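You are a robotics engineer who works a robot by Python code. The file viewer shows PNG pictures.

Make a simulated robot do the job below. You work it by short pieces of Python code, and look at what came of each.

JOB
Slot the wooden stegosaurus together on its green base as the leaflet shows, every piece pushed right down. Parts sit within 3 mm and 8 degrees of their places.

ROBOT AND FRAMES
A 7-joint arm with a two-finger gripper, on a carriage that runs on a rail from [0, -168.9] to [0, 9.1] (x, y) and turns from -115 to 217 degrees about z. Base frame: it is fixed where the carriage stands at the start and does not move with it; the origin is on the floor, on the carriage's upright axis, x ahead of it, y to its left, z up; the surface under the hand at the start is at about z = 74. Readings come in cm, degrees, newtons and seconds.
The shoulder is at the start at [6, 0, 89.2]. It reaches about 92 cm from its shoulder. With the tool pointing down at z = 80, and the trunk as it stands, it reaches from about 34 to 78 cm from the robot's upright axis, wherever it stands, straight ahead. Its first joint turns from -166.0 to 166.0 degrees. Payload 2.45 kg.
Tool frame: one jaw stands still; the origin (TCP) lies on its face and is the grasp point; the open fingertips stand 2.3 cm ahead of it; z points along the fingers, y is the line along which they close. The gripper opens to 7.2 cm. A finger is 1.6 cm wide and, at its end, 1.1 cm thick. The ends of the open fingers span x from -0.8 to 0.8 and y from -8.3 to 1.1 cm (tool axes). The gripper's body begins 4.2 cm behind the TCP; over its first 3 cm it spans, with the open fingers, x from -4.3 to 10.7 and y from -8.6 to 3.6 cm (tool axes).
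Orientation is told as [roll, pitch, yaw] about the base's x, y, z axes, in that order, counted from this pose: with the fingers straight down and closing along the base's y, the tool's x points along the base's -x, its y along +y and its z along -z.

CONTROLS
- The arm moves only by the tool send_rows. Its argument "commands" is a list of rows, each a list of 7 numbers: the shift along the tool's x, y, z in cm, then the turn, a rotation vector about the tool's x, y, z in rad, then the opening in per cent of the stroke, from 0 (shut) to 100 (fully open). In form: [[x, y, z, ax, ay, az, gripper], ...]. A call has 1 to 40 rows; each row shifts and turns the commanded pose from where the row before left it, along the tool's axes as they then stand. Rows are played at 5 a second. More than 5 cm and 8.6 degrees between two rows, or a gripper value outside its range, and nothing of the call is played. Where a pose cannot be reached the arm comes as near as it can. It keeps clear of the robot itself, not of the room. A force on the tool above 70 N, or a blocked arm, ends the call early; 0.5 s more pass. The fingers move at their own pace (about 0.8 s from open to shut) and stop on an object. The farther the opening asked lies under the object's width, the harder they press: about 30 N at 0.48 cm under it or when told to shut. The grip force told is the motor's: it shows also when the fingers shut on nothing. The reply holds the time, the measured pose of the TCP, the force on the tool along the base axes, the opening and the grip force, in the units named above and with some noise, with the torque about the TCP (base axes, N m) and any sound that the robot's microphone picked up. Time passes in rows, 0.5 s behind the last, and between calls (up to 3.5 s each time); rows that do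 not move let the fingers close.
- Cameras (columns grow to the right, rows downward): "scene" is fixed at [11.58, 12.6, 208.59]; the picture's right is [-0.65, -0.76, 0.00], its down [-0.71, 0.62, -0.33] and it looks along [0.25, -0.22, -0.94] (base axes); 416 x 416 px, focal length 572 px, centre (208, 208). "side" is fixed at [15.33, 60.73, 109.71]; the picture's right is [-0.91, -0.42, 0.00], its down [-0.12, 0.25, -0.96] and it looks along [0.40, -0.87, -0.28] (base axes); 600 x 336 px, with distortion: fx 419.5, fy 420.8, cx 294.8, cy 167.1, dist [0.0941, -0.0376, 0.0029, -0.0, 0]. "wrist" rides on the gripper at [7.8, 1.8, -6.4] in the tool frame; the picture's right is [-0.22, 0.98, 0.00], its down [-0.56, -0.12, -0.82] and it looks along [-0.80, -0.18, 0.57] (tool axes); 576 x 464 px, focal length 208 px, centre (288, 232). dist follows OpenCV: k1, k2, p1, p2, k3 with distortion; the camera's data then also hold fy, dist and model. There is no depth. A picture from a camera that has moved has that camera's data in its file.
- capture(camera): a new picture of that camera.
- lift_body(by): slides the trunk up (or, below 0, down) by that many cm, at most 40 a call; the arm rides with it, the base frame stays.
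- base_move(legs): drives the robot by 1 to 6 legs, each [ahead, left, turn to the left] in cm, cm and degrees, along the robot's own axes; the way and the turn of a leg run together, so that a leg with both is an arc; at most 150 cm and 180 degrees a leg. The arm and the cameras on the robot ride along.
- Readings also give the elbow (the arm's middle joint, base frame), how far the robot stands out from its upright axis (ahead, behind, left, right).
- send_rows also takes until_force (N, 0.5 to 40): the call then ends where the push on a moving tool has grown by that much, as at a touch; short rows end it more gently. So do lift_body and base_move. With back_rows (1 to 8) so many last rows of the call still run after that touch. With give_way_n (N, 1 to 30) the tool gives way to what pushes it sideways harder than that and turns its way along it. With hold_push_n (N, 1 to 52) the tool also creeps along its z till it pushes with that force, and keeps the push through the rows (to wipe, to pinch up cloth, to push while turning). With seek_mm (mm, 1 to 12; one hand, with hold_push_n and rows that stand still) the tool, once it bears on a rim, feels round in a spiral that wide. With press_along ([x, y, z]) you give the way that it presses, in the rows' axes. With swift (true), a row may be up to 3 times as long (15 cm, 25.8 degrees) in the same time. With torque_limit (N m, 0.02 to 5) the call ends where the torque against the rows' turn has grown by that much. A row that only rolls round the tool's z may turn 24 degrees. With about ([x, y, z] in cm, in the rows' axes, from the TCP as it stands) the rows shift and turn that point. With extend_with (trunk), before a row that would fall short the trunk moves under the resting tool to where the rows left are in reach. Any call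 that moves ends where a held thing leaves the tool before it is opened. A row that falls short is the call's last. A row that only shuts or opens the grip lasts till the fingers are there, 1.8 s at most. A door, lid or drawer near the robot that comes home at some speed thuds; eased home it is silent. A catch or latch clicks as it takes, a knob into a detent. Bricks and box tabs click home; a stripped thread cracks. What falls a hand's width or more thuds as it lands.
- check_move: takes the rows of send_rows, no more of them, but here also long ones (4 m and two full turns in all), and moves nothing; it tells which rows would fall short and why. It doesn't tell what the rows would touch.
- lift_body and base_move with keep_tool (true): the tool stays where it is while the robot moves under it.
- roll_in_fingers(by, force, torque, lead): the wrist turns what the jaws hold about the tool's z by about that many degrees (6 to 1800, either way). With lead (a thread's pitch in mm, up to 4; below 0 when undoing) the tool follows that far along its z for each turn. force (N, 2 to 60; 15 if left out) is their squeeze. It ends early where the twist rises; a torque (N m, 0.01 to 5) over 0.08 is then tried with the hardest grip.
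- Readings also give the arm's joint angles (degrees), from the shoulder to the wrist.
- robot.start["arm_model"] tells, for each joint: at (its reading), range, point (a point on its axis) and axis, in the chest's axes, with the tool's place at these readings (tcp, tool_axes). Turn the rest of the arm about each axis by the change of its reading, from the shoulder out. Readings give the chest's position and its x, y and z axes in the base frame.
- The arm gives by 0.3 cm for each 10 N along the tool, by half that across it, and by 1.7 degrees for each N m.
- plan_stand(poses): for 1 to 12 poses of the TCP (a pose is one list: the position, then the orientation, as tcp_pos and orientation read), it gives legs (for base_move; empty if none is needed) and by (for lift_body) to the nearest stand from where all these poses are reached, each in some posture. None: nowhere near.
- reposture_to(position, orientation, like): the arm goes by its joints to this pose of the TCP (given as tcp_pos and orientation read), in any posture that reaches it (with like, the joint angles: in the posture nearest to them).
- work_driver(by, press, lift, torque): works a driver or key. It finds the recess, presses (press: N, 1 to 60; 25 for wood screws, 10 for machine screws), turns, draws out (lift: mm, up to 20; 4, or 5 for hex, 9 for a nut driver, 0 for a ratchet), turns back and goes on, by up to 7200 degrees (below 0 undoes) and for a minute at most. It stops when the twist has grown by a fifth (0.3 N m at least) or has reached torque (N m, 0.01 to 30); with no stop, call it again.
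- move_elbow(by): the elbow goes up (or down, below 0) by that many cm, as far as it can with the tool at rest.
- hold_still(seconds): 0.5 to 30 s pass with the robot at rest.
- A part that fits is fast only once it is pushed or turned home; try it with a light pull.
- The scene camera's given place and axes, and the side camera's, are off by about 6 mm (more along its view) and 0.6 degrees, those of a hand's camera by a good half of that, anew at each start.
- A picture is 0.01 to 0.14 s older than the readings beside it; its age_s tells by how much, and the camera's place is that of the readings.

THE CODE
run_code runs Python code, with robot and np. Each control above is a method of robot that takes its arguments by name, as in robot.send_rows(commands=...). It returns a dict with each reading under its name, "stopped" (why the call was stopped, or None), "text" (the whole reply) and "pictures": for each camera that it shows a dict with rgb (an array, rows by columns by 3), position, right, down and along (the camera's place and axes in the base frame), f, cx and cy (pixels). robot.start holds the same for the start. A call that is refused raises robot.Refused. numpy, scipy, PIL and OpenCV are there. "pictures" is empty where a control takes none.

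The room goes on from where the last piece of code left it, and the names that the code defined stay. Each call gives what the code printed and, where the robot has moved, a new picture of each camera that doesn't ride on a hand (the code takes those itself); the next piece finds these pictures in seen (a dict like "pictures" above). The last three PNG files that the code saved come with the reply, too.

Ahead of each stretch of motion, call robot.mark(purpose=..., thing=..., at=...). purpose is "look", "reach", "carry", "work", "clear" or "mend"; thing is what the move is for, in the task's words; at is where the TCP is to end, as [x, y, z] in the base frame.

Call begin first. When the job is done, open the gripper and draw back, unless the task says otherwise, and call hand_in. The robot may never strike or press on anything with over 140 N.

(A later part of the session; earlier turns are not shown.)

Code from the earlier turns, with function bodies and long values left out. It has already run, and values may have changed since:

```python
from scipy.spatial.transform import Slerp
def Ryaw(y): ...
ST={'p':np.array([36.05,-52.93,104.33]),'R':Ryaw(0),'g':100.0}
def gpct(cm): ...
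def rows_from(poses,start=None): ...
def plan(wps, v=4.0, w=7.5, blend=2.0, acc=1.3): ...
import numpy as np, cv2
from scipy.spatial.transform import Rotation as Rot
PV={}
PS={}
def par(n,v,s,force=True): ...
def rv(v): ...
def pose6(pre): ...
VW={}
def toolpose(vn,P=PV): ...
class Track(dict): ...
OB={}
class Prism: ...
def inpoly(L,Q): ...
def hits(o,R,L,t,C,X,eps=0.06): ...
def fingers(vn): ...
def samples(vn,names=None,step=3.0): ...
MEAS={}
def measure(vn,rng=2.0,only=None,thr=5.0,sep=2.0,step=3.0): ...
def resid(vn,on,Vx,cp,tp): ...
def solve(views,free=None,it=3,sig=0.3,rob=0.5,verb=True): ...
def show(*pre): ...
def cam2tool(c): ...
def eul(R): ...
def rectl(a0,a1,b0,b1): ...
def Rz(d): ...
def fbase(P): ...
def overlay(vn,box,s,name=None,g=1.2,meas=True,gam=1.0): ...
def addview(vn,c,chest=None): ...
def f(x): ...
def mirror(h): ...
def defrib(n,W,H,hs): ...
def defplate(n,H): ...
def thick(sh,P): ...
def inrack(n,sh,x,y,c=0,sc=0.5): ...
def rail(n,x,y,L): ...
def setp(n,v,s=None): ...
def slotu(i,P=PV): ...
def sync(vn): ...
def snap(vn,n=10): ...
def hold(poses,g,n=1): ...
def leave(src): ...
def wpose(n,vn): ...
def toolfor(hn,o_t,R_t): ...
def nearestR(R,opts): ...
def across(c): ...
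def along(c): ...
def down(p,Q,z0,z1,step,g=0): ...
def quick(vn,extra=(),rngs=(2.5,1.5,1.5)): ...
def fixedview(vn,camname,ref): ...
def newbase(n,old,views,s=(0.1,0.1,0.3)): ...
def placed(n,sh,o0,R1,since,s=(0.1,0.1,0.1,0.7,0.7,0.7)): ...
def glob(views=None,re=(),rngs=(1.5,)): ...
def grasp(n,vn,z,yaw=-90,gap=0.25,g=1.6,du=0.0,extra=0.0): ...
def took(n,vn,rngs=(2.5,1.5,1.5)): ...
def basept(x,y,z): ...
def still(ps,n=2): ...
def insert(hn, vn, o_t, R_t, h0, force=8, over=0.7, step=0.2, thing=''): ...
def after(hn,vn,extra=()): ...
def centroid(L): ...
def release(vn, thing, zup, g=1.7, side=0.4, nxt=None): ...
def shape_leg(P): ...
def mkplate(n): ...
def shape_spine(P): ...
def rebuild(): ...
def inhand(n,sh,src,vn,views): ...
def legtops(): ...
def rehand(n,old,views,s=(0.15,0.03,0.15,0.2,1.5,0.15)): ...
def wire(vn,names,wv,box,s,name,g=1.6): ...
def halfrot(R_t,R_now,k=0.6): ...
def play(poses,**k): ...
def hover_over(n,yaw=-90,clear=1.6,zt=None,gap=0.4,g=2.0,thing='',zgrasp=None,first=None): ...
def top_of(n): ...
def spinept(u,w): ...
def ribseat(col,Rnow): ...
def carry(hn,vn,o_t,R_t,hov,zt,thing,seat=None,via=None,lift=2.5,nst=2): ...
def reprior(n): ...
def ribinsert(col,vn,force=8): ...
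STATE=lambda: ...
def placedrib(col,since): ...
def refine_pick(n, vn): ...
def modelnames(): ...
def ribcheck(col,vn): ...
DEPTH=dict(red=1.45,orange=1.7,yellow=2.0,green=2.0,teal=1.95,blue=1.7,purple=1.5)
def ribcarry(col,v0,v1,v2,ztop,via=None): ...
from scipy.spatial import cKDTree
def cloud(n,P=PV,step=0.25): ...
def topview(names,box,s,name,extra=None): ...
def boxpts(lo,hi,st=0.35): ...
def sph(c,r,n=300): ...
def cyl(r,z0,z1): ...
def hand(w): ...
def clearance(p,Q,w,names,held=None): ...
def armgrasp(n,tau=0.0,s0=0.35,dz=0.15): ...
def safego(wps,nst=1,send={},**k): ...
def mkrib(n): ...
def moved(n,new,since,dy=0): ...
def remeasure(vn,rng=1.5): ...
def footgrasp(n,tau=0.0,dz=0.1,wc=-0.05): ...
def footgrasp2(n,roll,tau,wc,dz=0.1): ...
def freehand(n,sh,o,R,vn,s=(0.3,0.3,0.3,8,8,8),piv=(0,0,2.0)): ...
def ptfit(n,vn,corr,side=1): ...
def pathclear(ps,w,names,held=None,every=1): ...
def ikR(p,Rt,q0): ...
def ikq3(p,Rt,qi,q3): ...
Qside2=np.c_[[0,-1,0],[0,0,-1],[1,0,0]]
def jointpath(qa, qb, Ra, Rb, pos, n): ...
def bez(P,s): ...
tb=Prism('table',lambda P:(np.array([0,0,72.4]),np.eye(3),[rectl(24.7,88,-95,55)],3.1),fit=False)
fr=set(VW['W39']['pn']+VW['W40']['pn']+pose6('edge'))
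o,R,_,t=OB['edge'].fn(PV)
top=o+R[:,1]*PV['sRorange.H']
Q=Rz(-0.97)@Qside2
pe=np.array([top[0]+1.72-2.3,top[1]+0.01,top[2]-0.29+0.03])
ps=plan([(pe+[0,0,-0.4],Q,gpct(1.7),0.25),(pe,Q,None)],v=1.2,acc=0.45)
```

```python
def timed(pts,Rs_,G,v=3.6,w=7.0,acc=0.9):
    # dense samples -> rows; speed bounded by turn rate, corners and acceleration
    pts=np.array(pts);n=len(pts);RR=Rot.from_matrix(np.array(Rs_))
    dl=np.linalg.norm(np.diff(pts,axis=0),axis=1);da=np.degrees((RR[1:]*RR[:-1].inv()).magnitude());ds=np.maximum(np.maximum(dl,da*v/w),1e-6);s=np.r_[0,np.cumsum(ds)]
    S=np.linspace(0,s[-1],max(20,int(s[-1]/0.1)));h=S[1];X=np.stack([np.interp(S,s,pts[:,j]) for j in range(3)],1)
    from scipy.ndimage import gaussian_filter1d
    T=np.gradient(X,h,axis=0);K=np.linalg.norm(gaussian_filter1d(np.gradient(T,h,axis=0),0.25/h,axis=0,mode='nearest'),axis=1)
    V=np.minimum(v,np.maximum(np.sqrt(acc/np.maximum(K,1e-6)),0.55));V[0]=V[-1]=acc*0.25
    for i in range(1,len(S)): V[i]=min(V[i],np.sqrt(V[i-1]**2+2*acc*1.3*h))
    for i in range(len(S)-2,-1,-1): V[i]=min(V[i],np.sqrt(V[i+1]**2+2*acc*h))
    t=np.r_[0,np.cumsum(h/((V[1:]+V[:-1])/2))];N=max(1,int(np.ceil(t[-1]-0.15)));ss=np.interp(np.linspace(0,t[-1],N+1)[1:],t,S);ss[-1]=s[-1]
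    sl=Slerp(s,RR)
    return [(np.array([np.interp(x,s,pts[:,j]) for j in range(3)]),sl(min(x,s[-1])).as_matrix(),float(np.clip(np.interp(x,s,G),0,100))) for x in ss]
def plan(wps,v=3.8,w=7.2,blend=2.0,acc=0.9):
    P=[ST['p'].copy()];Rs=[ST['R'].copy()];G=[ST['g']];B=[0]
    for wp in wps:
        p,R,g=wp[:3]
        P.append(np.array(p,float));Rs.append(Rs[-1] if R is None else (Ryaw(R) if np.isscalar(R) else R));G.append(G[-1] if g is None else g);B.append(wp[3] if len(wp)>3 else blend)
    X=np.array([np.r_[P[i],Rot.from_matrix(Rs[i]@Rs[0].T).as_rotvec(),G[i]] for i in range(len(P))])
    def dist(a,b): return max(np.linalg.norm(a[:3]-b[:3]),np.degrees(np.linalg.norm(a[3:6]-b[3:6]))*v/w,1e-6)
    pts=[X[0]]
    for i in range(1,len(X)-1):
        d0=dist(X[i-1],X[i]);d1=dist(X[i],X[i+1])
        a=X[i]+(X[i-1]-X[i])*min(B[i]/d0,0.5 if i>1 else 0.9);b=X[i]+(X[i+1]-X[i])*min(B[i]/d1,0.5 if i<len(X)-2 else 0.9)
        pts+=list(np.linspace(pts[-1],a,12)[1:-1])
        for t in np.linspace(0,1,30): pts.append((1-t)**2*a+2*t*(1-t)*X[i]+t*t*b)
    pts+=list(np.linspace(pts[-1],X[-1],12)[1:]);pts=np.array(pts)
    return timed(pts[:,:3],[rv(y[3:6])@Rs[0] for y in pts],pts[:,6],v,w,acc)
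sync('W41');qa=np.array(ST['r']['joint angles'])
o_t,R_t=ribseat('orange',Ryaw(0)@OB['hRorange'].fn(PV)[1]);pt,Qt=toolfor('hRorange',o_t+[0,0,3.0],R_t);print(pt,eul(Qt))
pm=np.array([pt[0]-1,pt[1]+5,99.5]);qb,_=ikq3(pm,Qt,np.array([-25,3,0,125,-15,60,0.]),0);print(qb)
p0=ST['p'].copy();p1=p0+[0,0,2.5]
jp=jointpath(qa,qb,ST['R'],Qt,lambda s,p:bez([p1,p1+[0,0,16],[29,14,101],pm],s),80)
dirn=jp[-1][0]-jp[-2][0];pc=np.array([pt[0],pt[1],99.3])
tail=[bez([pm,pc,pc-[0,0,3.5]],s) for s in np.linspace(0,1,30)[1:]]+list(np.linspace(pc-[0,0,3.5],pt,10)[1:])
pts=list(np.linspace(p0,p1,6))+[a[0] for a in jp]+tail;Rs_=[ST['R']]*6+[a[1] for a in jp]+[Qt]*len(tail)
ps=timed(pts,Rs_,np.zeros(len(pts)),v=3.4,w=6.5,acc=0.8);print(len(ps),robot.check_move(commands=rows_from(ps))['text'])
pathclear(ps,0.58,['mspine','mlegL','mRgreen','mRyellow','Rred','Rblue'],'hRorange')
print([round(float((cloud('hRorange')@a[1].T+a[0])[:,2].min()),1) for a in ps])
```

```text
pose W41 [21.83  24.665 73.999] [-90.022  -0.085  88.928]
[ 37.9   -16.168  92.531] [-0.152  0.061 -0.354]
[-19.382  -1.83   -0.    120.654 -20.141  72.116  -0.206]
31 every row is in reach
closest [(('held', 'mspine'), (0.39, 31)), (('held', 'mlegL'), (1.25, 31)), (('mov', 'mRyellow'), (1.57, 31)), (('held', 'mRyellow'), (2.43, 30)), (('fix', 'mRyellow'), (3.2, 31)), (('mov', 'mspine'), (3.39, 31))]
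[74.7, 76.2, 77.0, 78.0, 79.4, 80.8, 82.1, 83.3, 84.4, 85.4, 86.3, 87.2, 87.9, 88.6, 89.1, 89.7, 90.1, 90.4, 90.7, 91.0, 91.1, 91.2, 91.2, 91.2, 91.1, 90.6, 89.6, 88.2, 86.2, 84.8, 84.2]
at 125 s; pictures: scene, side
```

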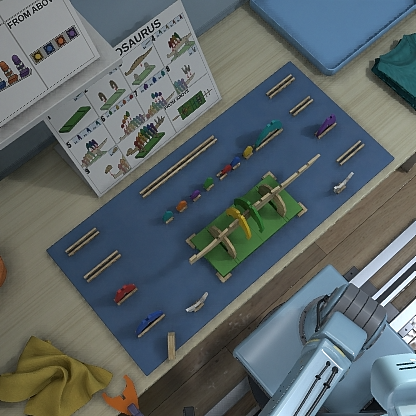

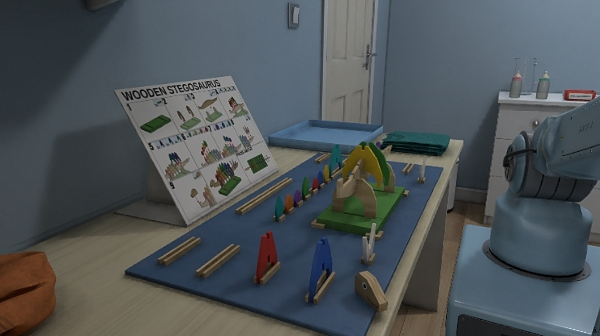

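```python
pt=pt+[0,0,0.7]
tail=[bez([pm,pc,pc-[0,0,3.0]],s) for s in np.linspace(0,1,30)[1:]]+list(np.linspace(pc-[0,0,3.0],pt,10)[1:])
pts=list(np.linspace(p0,p1,6))+[a[0] for a in jp]+tail
ps=still(timed(pts,Rs_,np.zeros(len(pts)),v=3.4,w=6.5,acc=0.8),2)
robot.mark(purpose='carry',thing='orange rib to its slot of the spine',at=list(map(float,pt-[0,0,3.7])))
r=play(ps)
snap('W42');OB['hRorange'].views.add('W42');reprior('mspine')
quick('W42',('hRorange',)+modelnames(),(5,4,3,2,1.5))
show('hRorange','mspine','mRyellow','mRgreen','W42');o,R=wpose('hRorange','W42');print(o,ribseat('orange',R)[0],OB['hRorange'].fn(PV)[0])
overlay('W42',(0,0,576,280),2.7,'a.png',g=1.3);
```

```text
t 131.4 tcp [38.09, -16.08, 93.25] [-0.3, -0.1, -0.3] F [-0.1, -0.1, -0.9] M [0.0, 0.01, 0.02] w 0.58 29.6 q [-38.1, 2.4, -28.5, 128.1, -14.3, 58.1, -6.4] stop None
    ['mean force: [0.58, -0.13, -0.3]', "joints allow a turn about the tool's z of: [180.0, -160.0]"]
   cmd [ 37.9   -16.168  93.231] rows 33 chest [0.01, -21.95, 89.07]
   chain [ 37.951 -16.077  93.048] [-0.024  0.1   -0.332] err [ 0.139 -0.003  0.202]
read W42 [ 38.089 -16.142  93.36 ] [-0.252 -0.137 -0.307] err vs cmd [0.19  0.026 0.129] [-0.101 -0.197  0.047]
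{'W42': (1645, 0.23)}
hRorange.x=0.014(0.034)  y=0.006(0.011)  z=0.202(0.038)  a=0.100(0.089)  b=0.017(0.195)  c=-0.306(0.121)
mspine.x=-0.037(0.008)  y=0.066(0.012)  z=-0.069(0.011)  a=-0.027(0.039)  b=-0.316(0.095)  c=-0.039(0.022)
mRyellow.x=0.005(0.015)  y=0.001(0.012)  z=0.013(0.029)  a=-0.045(0.127)  b=0.394(0.177)  c=-3.018(0.111)
mRgreen.x=-0.000(0.014)  y=-0.026(0.016)  z=0.017(0.024)  a=-0.216(0.159)  b=0.422(0.173)  c=0.069(0.185)
W42.x=-0.067(0.010)  y=-0.041(0.014)  z=-0.100(0.010)  a=0.047(0.016)  b=0.051(0.034)  c=0.018(0.012)
[ 38.212 -16.506  84.847] [ 38.007 -16.471  81.188] [-0.179 -0.292  8.415]
at 131 s; pictures: scene, side, a.png
```

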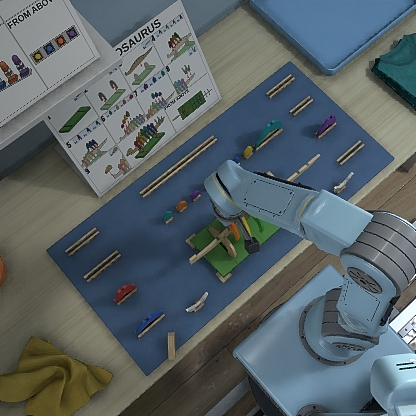

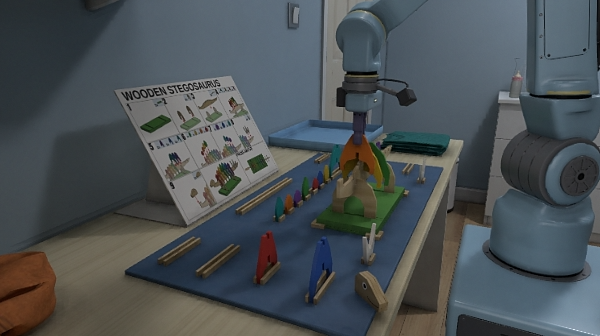

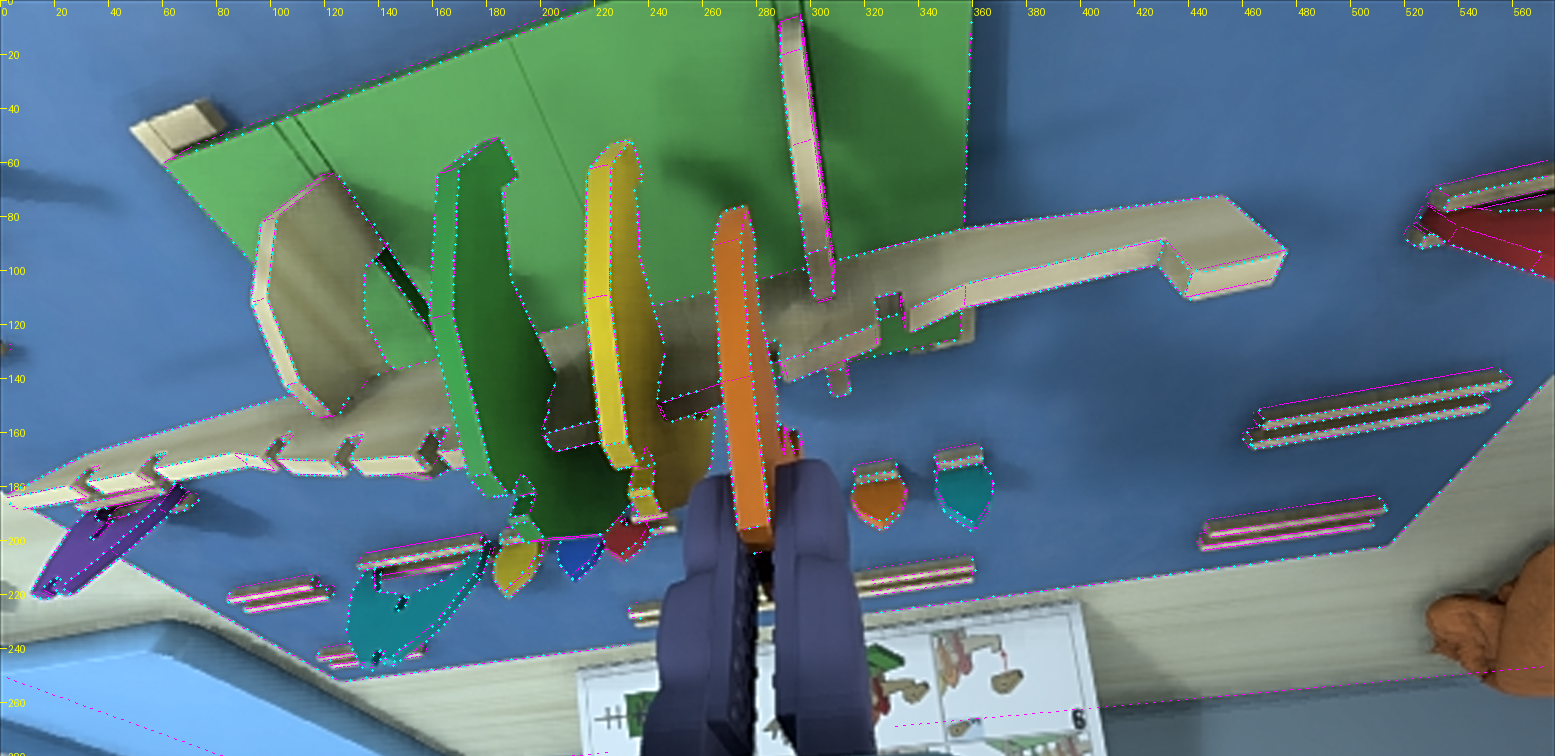

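```python
del OB['table']
for vn in MEAS: MEAS[vn].pop('table',None)
def insert(hn,vn,o_t,R_t,h0,force=8,over=0.7,step=0.2,thing=''):
    sync(vn);p,Q=toolfor(hn,o_t,R_t);z0=ST['p'][2];print('to',p,eul(Q),'shift',p-ST['p'],np.degrees(Rot.from_matrix(Q@ST['R'].T).as_rotvec()))
    z1=max(p[2]+h0,z0-0.4) if z0>p[2]+h0 else z0
    ps=[(np.array([p[0],p[1],z1]),Q,0)]
    if z1>p[2]+h0+0.3: ps+=down(p,Q,z1,p[2]+h0,0.45);z1=p[2]+h0
    ps+=down(p,Q,z1,p[2]-over,step)
    robot.mark(purpose='work',thing=thing,at=list(map(float,p)))
    r=play(ps,until_force=force);print('height over seat',r['tcp_pos'][2]-p[2]);return r
r=ribinsert('orange','W42')
d=ribcheck('orange','W43');overlay('W43',(100,0,476,280),3.2,'a.png',g=1.3);
```

```text
slot off [-0.193  0.013 -3.659]
pose W42 [ 38.023 -16.183  93.26 ] [-0.206 -0.086 -0.29 ]
to [ 37.838 -16.184  89.602] [-0.023  0.021 -0.323] shift [-0.185 -0.    -3.658] [ 0.183  0.105 -0.033]
t 135.0 tcp [37.79, -15.96, 89.65] [0.1, 0.2, -0.2] F [0.4, 0.6, 1.3] M [0.0, 0.02, 0.02] w 0.58 29.0 q [-36.7, 6.2, -28.1, 132.0, -8.6, 49.9, -7.4] stop stopped in row 16: the force on the tool changed by as much as was asked; the commanded pose now lies on the row's line, as far along as the tool got
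    ["joints allow a turn about the tool's z of: [320.0, -170.0]", "stopped in row 16: the force on the tool changed by as much as was asked; the commanded pose now lies on the row's line, as far along as the tool got"]
   cmd [ 37.79 -15.96  89.65] rows 16 chest [0.01, -21.95, 89.06]
   chain [ 37.752 -16.063  89.65 ] [ 0.159  0.207 -0.365] err [0.038 0.103 0.   ]
height over seat 0.047609017360230155
read W43 [ 37.819 -16.063  89.679] [ 0.109  0.225 -0.249] err vs cmd [ 0.029 -0.103  0.029] [ 0.009  0.025 -0.049]
{'W43': (1556, 0.25)}
rib minus seat [-0.04   0.039  0.053] rot [-0.004 -0.148 -0.058]
mspine.x=-0.048(0.008)  y=0.144(0.014)  z=-0.070(0.010)  a=-0.057(0.034)  b=-0.545(0.100)  c=0.097(0.024)
at 135 s; pictures: scene, side, a.png
```

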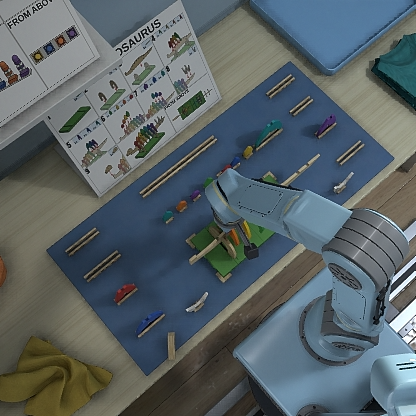

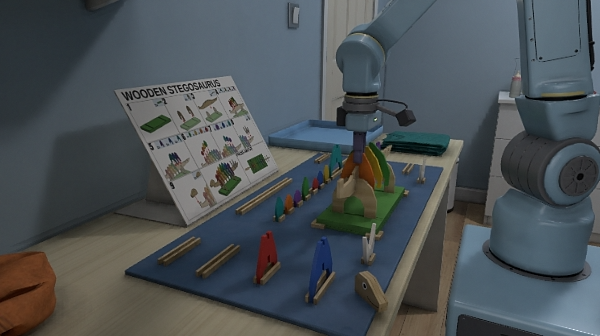

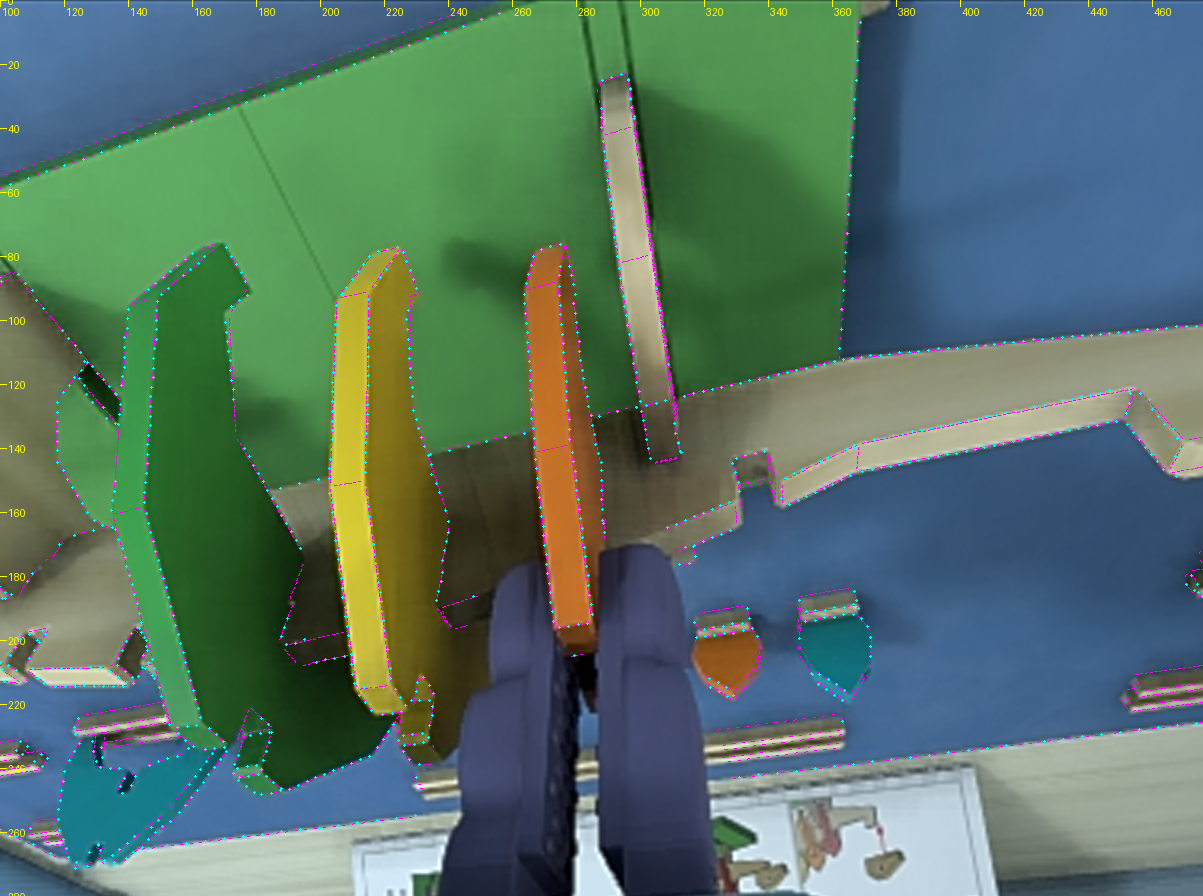

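```python
r=release('W43','orange rib',93.2,g=1.3,side=0.35)
print(r['stopped'],r['ft_force'])
r=hover_over('Rred',thing='red rib')
print(r['stopped'],r['ft_force'])
snap('W44'); placedrib('orange',{'W44'}); refine_pick('Rred','W44')
overlay('W44',(0,0,576,464),1.8,'a.png',g=1.3)
```

```text
pose W43 [ 37.805 -16.091  89.59 ] [ 0.121  0.228 -0.266]
t 136.6 tcp [37.67, -15.73, 93.3] [0.1, 0.2, -0.2] F [0.7, 0.2, 0.2] M [0.0, 0.03, 0.0] w 1.26 0.1 q [-37.8, 2.3, -27.4, 128.4, -14.0, 58.2, -5.9] stop None
    ["joints allow a turn about the tool's z of: [180.0, -160.0]"]
   cmd [ 37.807 -15.741  93.2  ] rows 5 chest [0.01, -21.95, 89.07]
   chain [ 37.753 -15.716  93.26 ] [ 0.159  0.207 -0.365] err [-0.083 -0.014  0.04 ]
None [0.7, 0.2, 0.2]
t 141.0 tcp [44.62, 10.07, 85.4] [0.1, -0.1, -89.9] F [-0.3, -0.7, 0.8] M [-0.04, 0.0, 0.03] w 2.02 0.0 q [-60.3, 32.7, -29.1, 101.9, 3.9, 59.0, 96.5] stop None
    ["joints allow a turn about the tool's z of: [170.0, -320.0]"]
   cmd [44.7   10.075 85.581] rows 21 chest [-0.03, -22.04, 89.14]
   chain [44.693 10.093 85.66 ] [  0.021   0.038 -90.099] err [-0.073 -0.023 -0.26 ]
None [-0.3, -0.7, 0.8]
read W44 [44.668 10.063 85.511] [  0.119  -0.142 -89.929] err vs cmd [-0.032 -0.012 -0.07 ] [-0.142 -0.119  0.071]
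{'W44': (813, 0.17)}
Rred.x=43.994(0.021)  y=10.062(0.021)  c=0.306(0.132)  b=0.146(0.090)
sRred.W=2.852(0.010)  H=7.071(0.010)  hs=3.503(0.017)  b1=2.111(0.019)  b2u=1.495(0.117)  b2w=1.541(0.092)  b3u=2.143(0.165)  o0u=2.797(0.018)  o1w=1.974(0.038)  o2u=2.036(0.030)  o2w=4.587(0.085)  o3u=1.088(0.005)  d=0.898(0.012)  b3w=0.667(0.168)  b4u=2.111(0.148)
W44.x=0.019(0.017)  y=0.055(0.017)  z=-0.041(0.012)  a=-0.006(0.032)  b=0.035(0.028)  c=0.018(0.025)
at 141 s; pictures: scene, side, a.png
```

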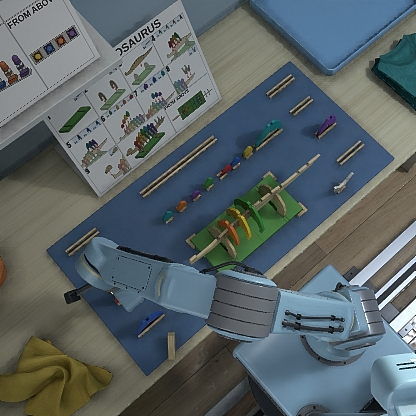

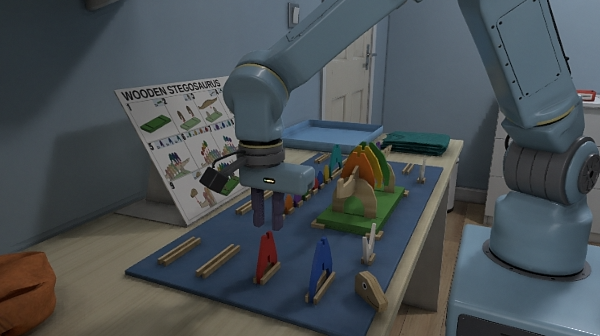

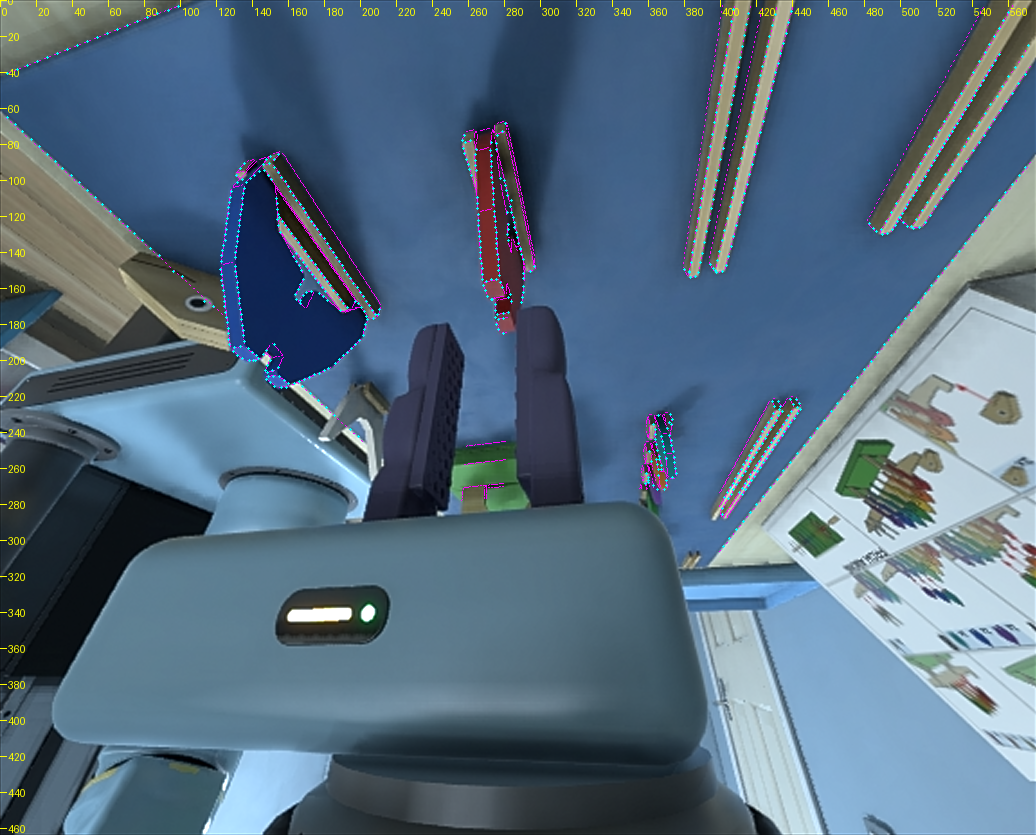

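```python
def pathclear(ps,w,names,held=None,every=1,top=6):
    T={n:cKDTree(cloud(n,step=0.3)) for n in names if n!='mat'};parts=hand(w)
    if held: parts['held']=cloud(held)
    res={}
    pr=(ST['p'],ST['R'])
    for i,b in enumerate(ps):
        for t in(0.5,1.0):
            Q=Slerp([0,1],Rot.from_matrix([pr[1],b[1]]))(t).as_matrix();p=pr[0]*(1-t)+b[0]*t
            for k,P in parts.items():
                X=P[::every]@Q.T+p
                for n in T:
                    d=T[n].query(X,distance_upper_bound=5)[0].min()
                    if d<res.get((k,n),(5,))[0]: res[(k,n)]=(round(float(d),2),i+1)
        pr=b
    out=sorted(res.items(),key=lambda kv:kv[1]);print('closest',len(ps),out[:top]);return out
GONE={'legR','legL','spine','Rgreen','Ryellow','Rorange','Pred','Pblue'}
def standing(): return tuple(n for n in ['Rred','Rblue','Rteal','Rpurple','Pteal','Porange','Ppurple','Pgreen','P2red','P2blue','Pyellow','K1','K2','head'] if n in OB and n not in GONE)
def carry(hn,vn,o_t,R_t,hov,zt,thing,via=None,lift=2.5,nst=2,minc=0.9,dry=False):
    sync(vn);p,Q=toolfor(hn,o_t+[0,0,hov],R_t);p0=ST['p'].copy()
    d=(p-p0)*[1,1,0];d/=np.linalg.norm(d)
    wp=[(p0+[0,0,lift],None,0,1)]+(via or [(np.array([*(p0+d*1.5)[:2],zt]),None,0,min(6,zt-p0[2]-lift))])+[(np.array([p[0],p[1],zt]),Q,0,min(3,(zt-p[2])*0.45)),(p,Q,0)]
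    ps=still(plan(wp),nst);c=robot.check_move(commands=rows_from(ps))['text']
    if c!='every row is in reach': print('CHECK',c);return None
    out=pathclear(ps,0.6,modelnames()+standing(),hn)
    bad=[o for o in out if o[1][0]<minc and o[1][1]>3 and o[1][1]<len(ps)-nst-2]
    if bad: print('TOO CLOSE',bad);return None
    if dry: return ps
    robot.mark(purpose='carry',thing=thing,at=list(map(float,p-[0,0,hov])))
    return play(ps)
def ribcarry(col,v0,v1,v2,ztop,via=None,hov=3.1,c0=90):
    n='R'+col;hn='h'+n
    r=grasp(n,v0,top_of(n)+2.3-DEPTH[col])
    took(n,v1);GONE.add(n)
    return ribcarry2(col,v1,v2,ztop,via,hov,c0)
def ribcarry2(col,v1,v2,ztop,via=None,hov=3.1,c0=90):
    n='R'+col;hn='h'+n
    o,R=wpose(hn,v1);o_t,R_t=ribseat(col,Rz(c0)@R)
    zt=ztop+1.0+OB[hn].fn(PV)[0][2]
    r=carry(hn,v1,o_t,R_t,hov,zt,'%s rib to its slot of the spine'%col,via=via)
    if r is None: return
    snap(v2);OB[hn].views.add(v2);reprior('mspine')
    quick(v2,(hn,)+modelnames(),(4,3,2,1.5))
    show(hn,'mspine',v2);o,R=wpose(hn,v2);print(o,ribseat(col,R)[0])
    overlay(v2,(0,0,576,280),2.7,'a.png',g=1.3)
ribcarry('red','W44','W45','W46',89.3)
```

```text
pose W44 [44.686 10.118 85.469] [  0.084  -0.147 -89.911]
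t 142.5 tcp [44.2, 10.07, 82.48] [0.1, -0.1, -89.9] F [-0.7, -0.6, 0.3] M [0.0, 0.01, 0.03] w 0.6 29.4 q [-59.8, 34.7, -27.9, 104.4, 7.2, 53.8, 96.7] stop None
    ["joints allow a turn about the tool's z of: [170.0, -320.0]"]
   cmd [44.31  10.062 82.544] rows 4 chest [-0.04, -22.04, 89.14]
   chain [44.313 10.048 82.736] [ -0.063   0.185 -90.188] err [-0.113  0.022 -0.256]
read W45 [44.251 10.015 82.563] [  0.121  -0.118 -89.893] err vs cmd [-0.059 -0.047  0.019] [-0.118 -0.121  0.107]
{'W45': (837, 0.16)}
{'W45': (832, 0.16)}
in hand [ 0.058 -0.265  7.897] moved [ 0.023 -0.032 -0.028] [ 0.065 -0.484  0.14 ]
hRred.x=-0.017(0.034)  y=-0.007(0.011)  z=-0.042(0.037)  a=-0.239(0.123)  b=0.093(0.252)  c=-0.337(0.142)
pose W45 [44.268  9.993 82.493] [  0.101  -0.148 -89.892]
closest 26 [(('held', 'mspine'), (0.45, 26)), (('held', 'mlegL'), (1.04, 26)), (('mov', 'mRorange'), (1.58, 26)), (('held', 'mRorange'), (2.62, 22)), (('fix', 'mRorange'), (3.25, 24)), (('mov', 'mspine'), (3.39, 24))]
t 147.9 tcp [37.92, -12.83, 91.72] [0.0, 0.1, -0.6] F [0.0, -0.2, 0.4] M [0.02, 0.01, -0.02] w 0.6 29.5 q [-42.0, 5.0, -27.5, 128.6, -11.4, 54.8, -1.6] stop None
    ['mean force: [0.36, 0.06, -0.22]', "joints allow a turn about the tool's z of: [320.0, -170.0]"]
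   cmd [ 38.    -12.896  91.794] rows 26 chest [-0.04, -22.04, 89.14]
   chain [ 37.952 -12.862  91.921] [ 0.095 -0.047 -0.537] err [-0.032  0.032 -0.201]
read W46 [ 37.974 -12.832  91.81 ] [ 0.002 -0.021 -0.537] err vs cmd [-0.026  0.064  0.015] [ 0.241  0.19  -0.296]
{'W46': (1587, 0.22)}
hRred.x=-0.055(0.029)  y=-0.011(0.011)  z=-0.035(0.034)  a=-0.209(0.104)  b=-0.349(0.188)  c=-0.320(0.139)
mspine.x=-0.071(0.009)  y=0.060(0.013)  z=-0.060(0.011)  a=0.019(0.046)  b=-0.403(0.107)  c=0.141(0.028)
W46.x=-0.029(0.010)  y=-0.052(0.015)  z=-0.040(0.010)  a=0.011(0.017)  b=0.003(0.035)  c=-0.018(0.013)
[ 37.978 -13.154  83.865] [ 37.946 -13.281  80.821]
at 148 s; pictures: scene, side, a.png
```

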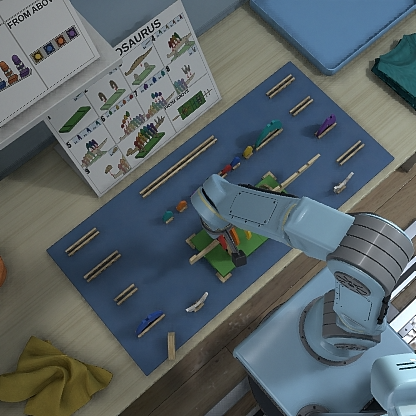

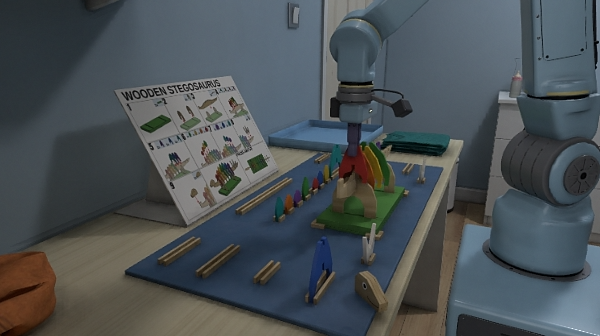

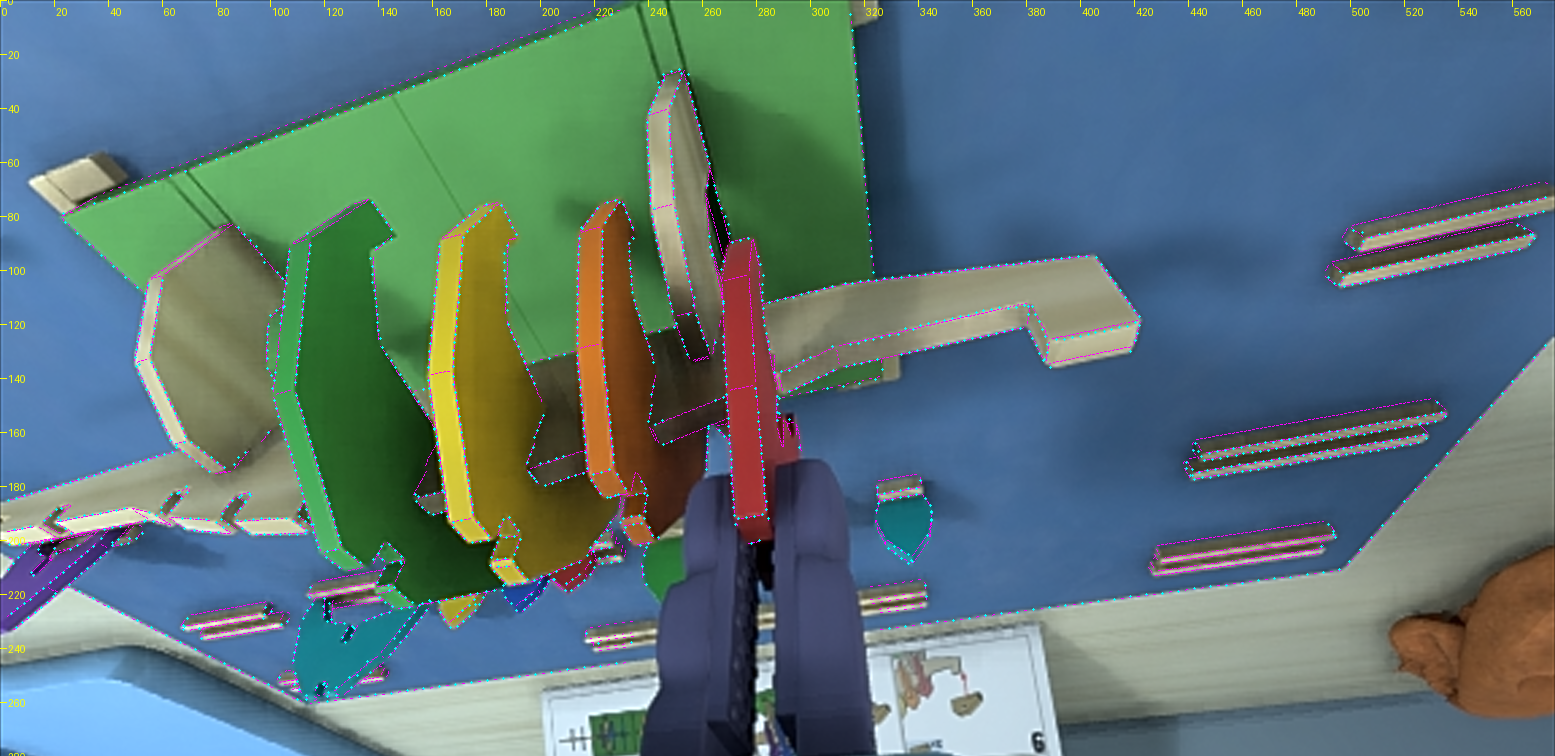

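```python
r=ribinsert('red','W46');d=ribcheck('red','W47');overlay('W47',(0,0,576,280),2.7,'a.png',g=1.3)
```

```text
slot off [-0.017 -0.114 -3.044]
pose W46 [ 37.945 -12.883  91.77 ] [ 0.013 -0.018 -0.555]
to [ 37.938 -12.987  88.726] [-0.12   0.131 -0.33 ] shift [-0.006 -0.104 -3.044] [-0.132  0.15   0.225]
t 151.5 tcp [38.03, -12.89, 88.63] [0.0, 0.0, 0.1] F [0.1, 0.1, 2.9] M [0.0, 0.02, 0.0] w 0.6 29.4 q [-40.4, 8.5, -27.0, 131.6, -6.6, 47.7, -3.2] stop stopped in row 15: the force on the tool changed by as much as was asked; the commanded pose now lies on the row's line, as far along as the tool got
    ["joints allow a turn about the tool's z of: [320.0, -180.0]", "stopped in row 15: the force on the tool changed by as much as was asked; the commanded pose now lies on the row's line, as far along as the tool got"]
   cmd [ 38.03 -12.89  88.63] rows 15 chest [-0.04, -22.04, 89.13]
   chain [ 37.948 -12.961  88.63 ] [-0.039  0.102 -0.312] err [0.082 0.071 0.   ]
height over seat -0.09568091302453752
read W47 [ 38.007 -12.965  88.682] [-0.019 -0.055 -0.017] err vs cmd [-0.023 -0.075  0.052] [-0.019 -0.055 -0.117]
{'W47': (1534, 0.22)}
rib minus seat [ 0.113 -0.037 -0.054] rot [ 0.12  -0.354  0.248]
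mspine.x=-0.097(0.010)  y=0.059(0.015)  z=-0.075(0.012)  a=-0.037(0.044)  b=-0.568(0.114)  c=0.081(0.033)
at 152 s; pictures: scene, side, a.png
```

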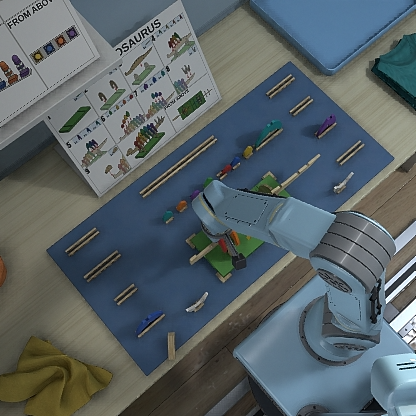

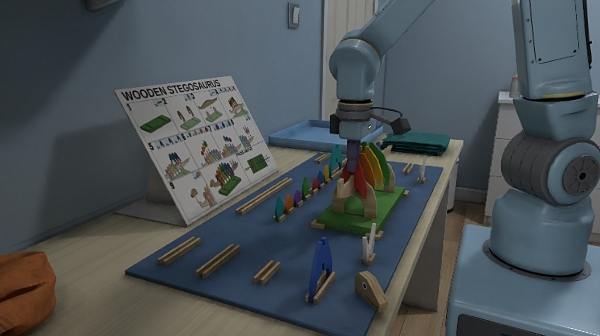

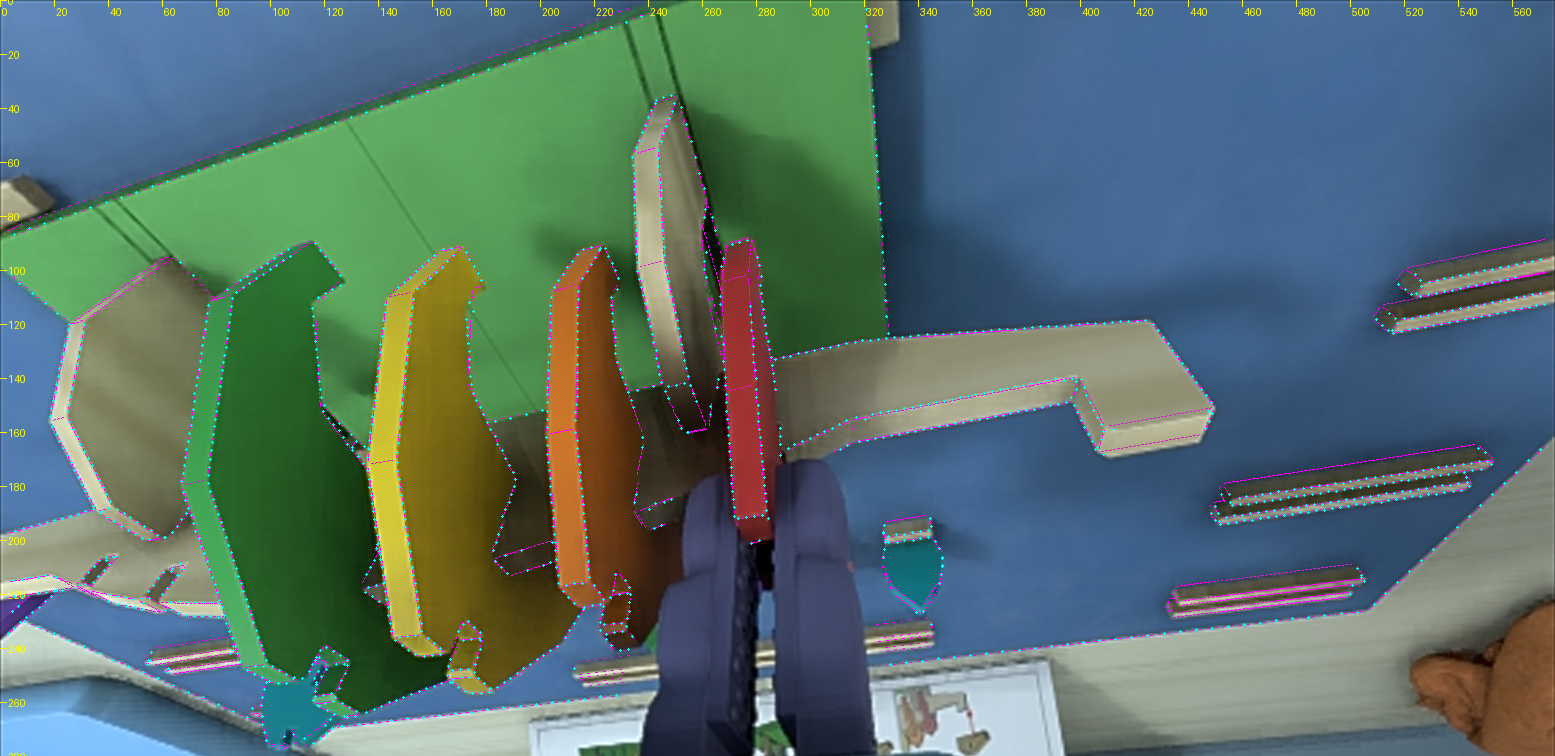

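```python
def hover_over(n,yaw=-90,clear=1.6,zt=None,gap=0.4,g=2.0,thing='',zgrasp=None,first=None,zlast=None,minc=1.2,dry=False,nst=1):
    o,R,L,t=OB[n].fn(PV);top=o[2]+max(w for u,w in L[0]);Q=Ryaw(yaw);p=o+Q[:,1]*(t/2+gap);p[2]=top+2.3+clear
    p0=ST['p'].copy();zt=zt or max(p0[2]+1.0,p[2]+3)
    d=(p-p0)*[1,1,0];d/=np.linalg.norm(d)
    wp=[(np.array([*(p0+d*0.6)[:2],zt]),None,None,max(1.0,zt-p0[2]-0.3))]+(first or [])+[(np.array([p[0],p[1],zlast or max(p[2]+3.5,zt-2)]),Q,gpct(g),4),(p,Q,None)]
    ps=still(plan(wp),nst);c=robot.check_move(commands=rows_from(ps))['text']
    if c!='every row is in reach': print('CHECK',c);return None
    out=pathclear(ps,g,modelnames()+standing())
    bad=[o_ for o_ in out if o_[1][0]<minc and o_[1][1]>1]
    if bad: print('TOO CLOSE',bad);return None
    if dry: return ps
    robot.mark(purpose='reach',thing=thing,at=list(map(float,[*(o+Q[:,1]*t/2)[:2],zgrasp or top+0.3])))
    return play(ps)
r=release('W47','red rib',92.4,g=1.3,side=0.35)
ob=placedrib('red',set())
r=hover_over('Rteal',thing='teal rib',zt=95.5,zlast=93)
if r:
    snap('W48'); refine_pick('Rteal','W48')
    overlay('W48',(0,0,576,464),1.8,'a.png',g=1.3)
```

```text
pose W47 [ 38.005 -13.024  88.647] [ 0.014 -0.052 -0.037]
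t 153.2 tcp [38.0, -12.74, 92.28] [0.0, 0.0, 0.0] F [-0.3, 0.2, -0.1] M [0.03, -0.02, 0.03] w 1.31 0.0 q [-41.6, 4.5, -26.7, 127.9, -12.2, 56.1, -1.7] stop None
    ["joints allow a turn about the tool's z of: [310.0, -170.0]"]
   cmd [ 38.005 -12.674  92.4  ] rows 5 chest [-0.04, -22.04, 89.14]
   chain [ 37.96  -12.608  92.383] [-0.039  0.102 -0.312] err [ 0.04  -0.132 -0.103]
closest 21 [(('mov', 'mRorange'), (1.62, 1)), (('fix', 'Rteal'), (1.65, 21)), (('mov', 'Rteal'), (1.9, 20)), (('fix', 'mRred'), (2.62, 1)), (('mov', 'mRred'), (2.87, 1)), (('mov', 'mRgreen'), (3.04, 6))]
t 157.5 tcp [52.45, -43.03, 87.1] [0.0, -0.4, -90.2] F [-0.2, -0.7, 0.3] M [0.0, -0.01, 0.0] w 2.02 0.2 q [-6.3, 36.6, -45.2, 99.3, 11.8, 66.6, 21.8] stop None
    ["joints allow a turn about the tool's z of: [240.0, -250.0]"]
   cmd [ 52.689 -42.948  87.099] rows 21 chest [-0.03, -22.04, 89.17]
   chain [ 52.484 -42.956  87.07 ] [ -0.154  -0.053 -90.275] err [-0.034 -0.074  0.03 ]
read W48 [ 52.511 -43.034  87.145] [ -0.015  -0.423 -90.143] err vs cmd [-0.178 -0.086  0.046] [-0.423  0.016 -0.143]
{'W48': (618, 0.33)}
Rteal.x=52.024(0.015)  y=-42.949(0.014)  c=0.083(0.071)  b=-0.160(0.070)
sRteal.W=4.602(0.008)  H=8.614(0.018)  hs=5.021(0.031)  b1=3.629(0.018)  b2u=2.675(0.039)  b2w=3.084(0.037)  b3u=3.923(0.047)  o0u=4.365(0.014)  o1w=2.808(0.022)  o2u=3.116(0.030)  o2w=6.385(0.040)  o3u=1.077(0.022)  d=0.854(0.027)  b3w=0.472(0.043)  b4u=3.303(0.035)
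W48.x=0.008(0.014)  y=-0.010(0.016)  z=-0.038(0.015)  a=0.027(0.042)  b=0.020(0.033)  c=-0.027(0.030)
at 158 s; pictures: scene, side, a.png
```

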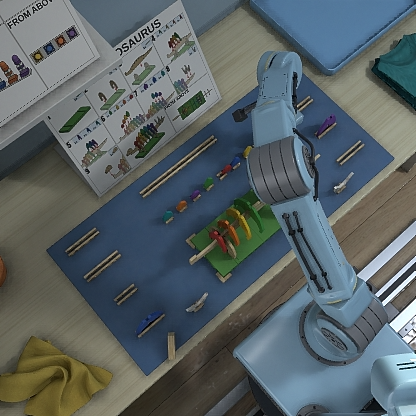

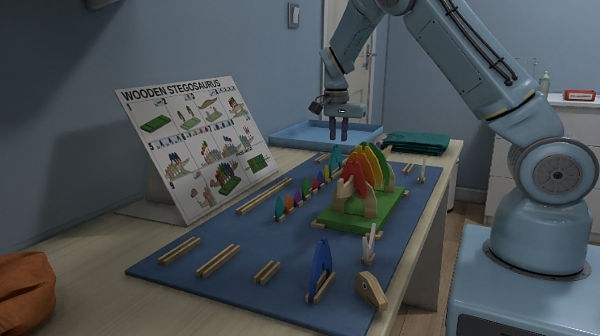

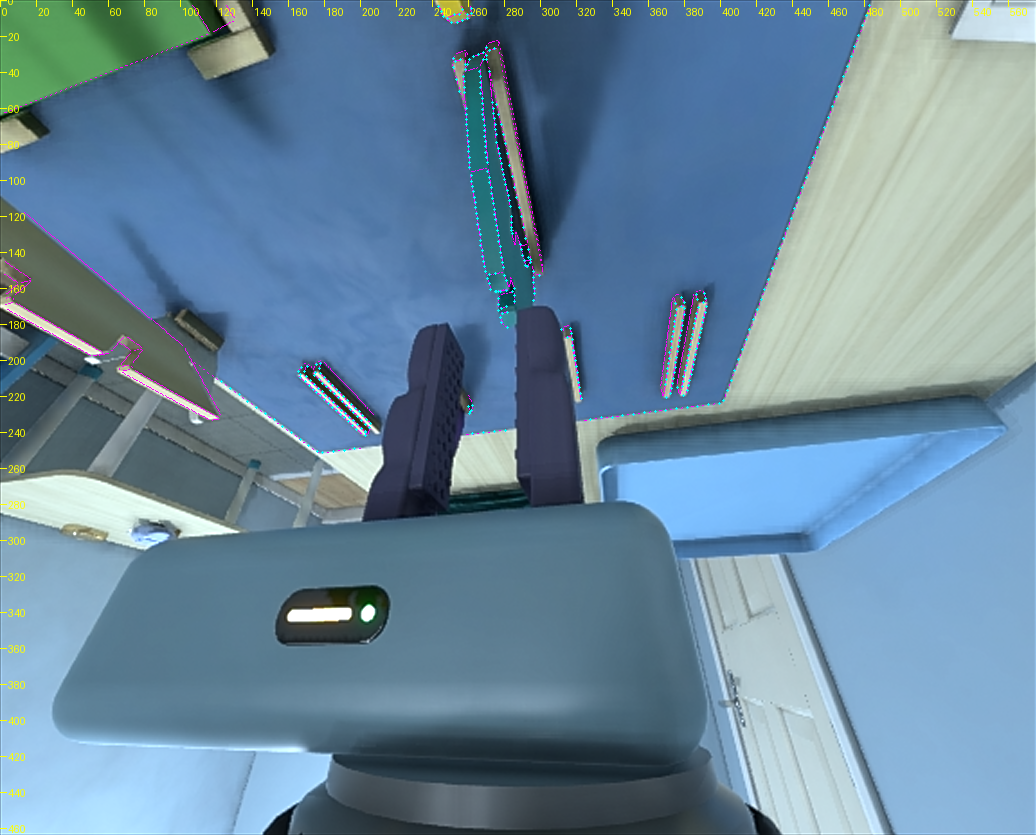

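```python
ribcarry('teal','W48','W49','W50',90.8,hov=3.2)
```

```text
pose W48 [ 52.519 -43.044  87.107] [ -0.035  -0.396 -90.17 ]
t 159.2 tcp [52.26, -42.82, 83.58] [-0.1, 0.3, -90.2] F [-0.5, -0.9, -0.4] M [-0.04, 0.01, 0.02] w 0.61 29.4 q [-5.8, 39.4, -44.5, 101.7, 17.0, 62.5, 19.9] stop None
    ["joints allow a turn about the tool's z of: [240.0, -250.0]"]
   cmd [ 52.3   -42.949  83.59 ] rows 5 chest [-0.04, -22.04, 89.13]
   chain [ 52.258 -42.841  83.555] [ -0.118   0.344 -90.106] err [0.002 0.021 0.025]
read W49 [ 52.327 -42.809  83.682] [ -0.083   0.262 -90.162] err vs cmd [0.028 0.141 0.092] [ 0.262  0.083 -0.162]
{'W49': (592, 0.27)}
{'W49': (593, 0.27)}
in hand [-0.113 -0.264  8.994] moved [0.036 0.031 0.017] [0.092 0.099 0.007]
hRteal.x=0.063(0.025)  y=0.001(0.009)  z=-0.061(0.030)  a=-0.143(0.091)  b=0.051(0.171)  c=-0.303(0.118)
pose W49 [ 52.337 -42.854  83.637] [ -0.083   0.302 -90.214]
closest 27 [(('held', 'mspine'), (0.64, 27)), (('held', 'Pyellow'), (1.07, 1)), (('fix', 'mRgreen'), (1.87, 25)), (('held', 'mRgreen'), (2.57, 25)), (('mov', 'mRgreen'), (3.44, 27)), (('fix', 'mspine'), (3.59, 27))]
t 164.8 tcp [37.75, -25.8, 93.04] [-0.1, 0.1, -0.2] F [1.2, 0.2, 0.8] M [-0.01, 0.0, 0.0] w 0.61 29.0 q [-24.2, 2.0, -31.7, 129.2, -14.1, 57.4, -23.5] stop None
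    ['mean force: [0.02, 0.26, -0.44]', "joints allow a turn about the tool's z of: [340.0, -150.0]"]
   cmd [ 37.846 -25.791  93.103] rows 27 chest [-0.04, -22.04, 89.13]
   chain [ 37.74  -25.813  93.042] [-0.102  0.244 -0.114] err [ 0.01   0.013 -0.002]
read W50 [ 37.789 -25.808  93.1  ] [-0.154  0.049 -0.121] err vs cmd [-0.057 -0.017 -0.003] [-0.011 -0.161  0.101]
{'W50': (1817, 0.2)}
hRteal.x=0.040(0.026)  y=0.011(0.009)  z=-0.046(0.030)  a=0.100(0.076)  b=0.070(0.169)  c=-0.223(0.094)
mspine.x=-0.102(0.010)  y=0.126(0.013)  z=-0.056(0.012)  a=-0.040(0.046)  b=-0.635(0.094)  c=0.045(0.028)
W50.x=-0.024(0.013)  y=-0.023(0.015)  z=-0.064(0.009)  a=-0.010(0.020)  b=0.014(0.036)  c=0.039(0.017)
[ 37.888 -26.145  84.028] [ 37.913 -26.01   80.929]
at 165 s; pictures: scene, side, a.png
```

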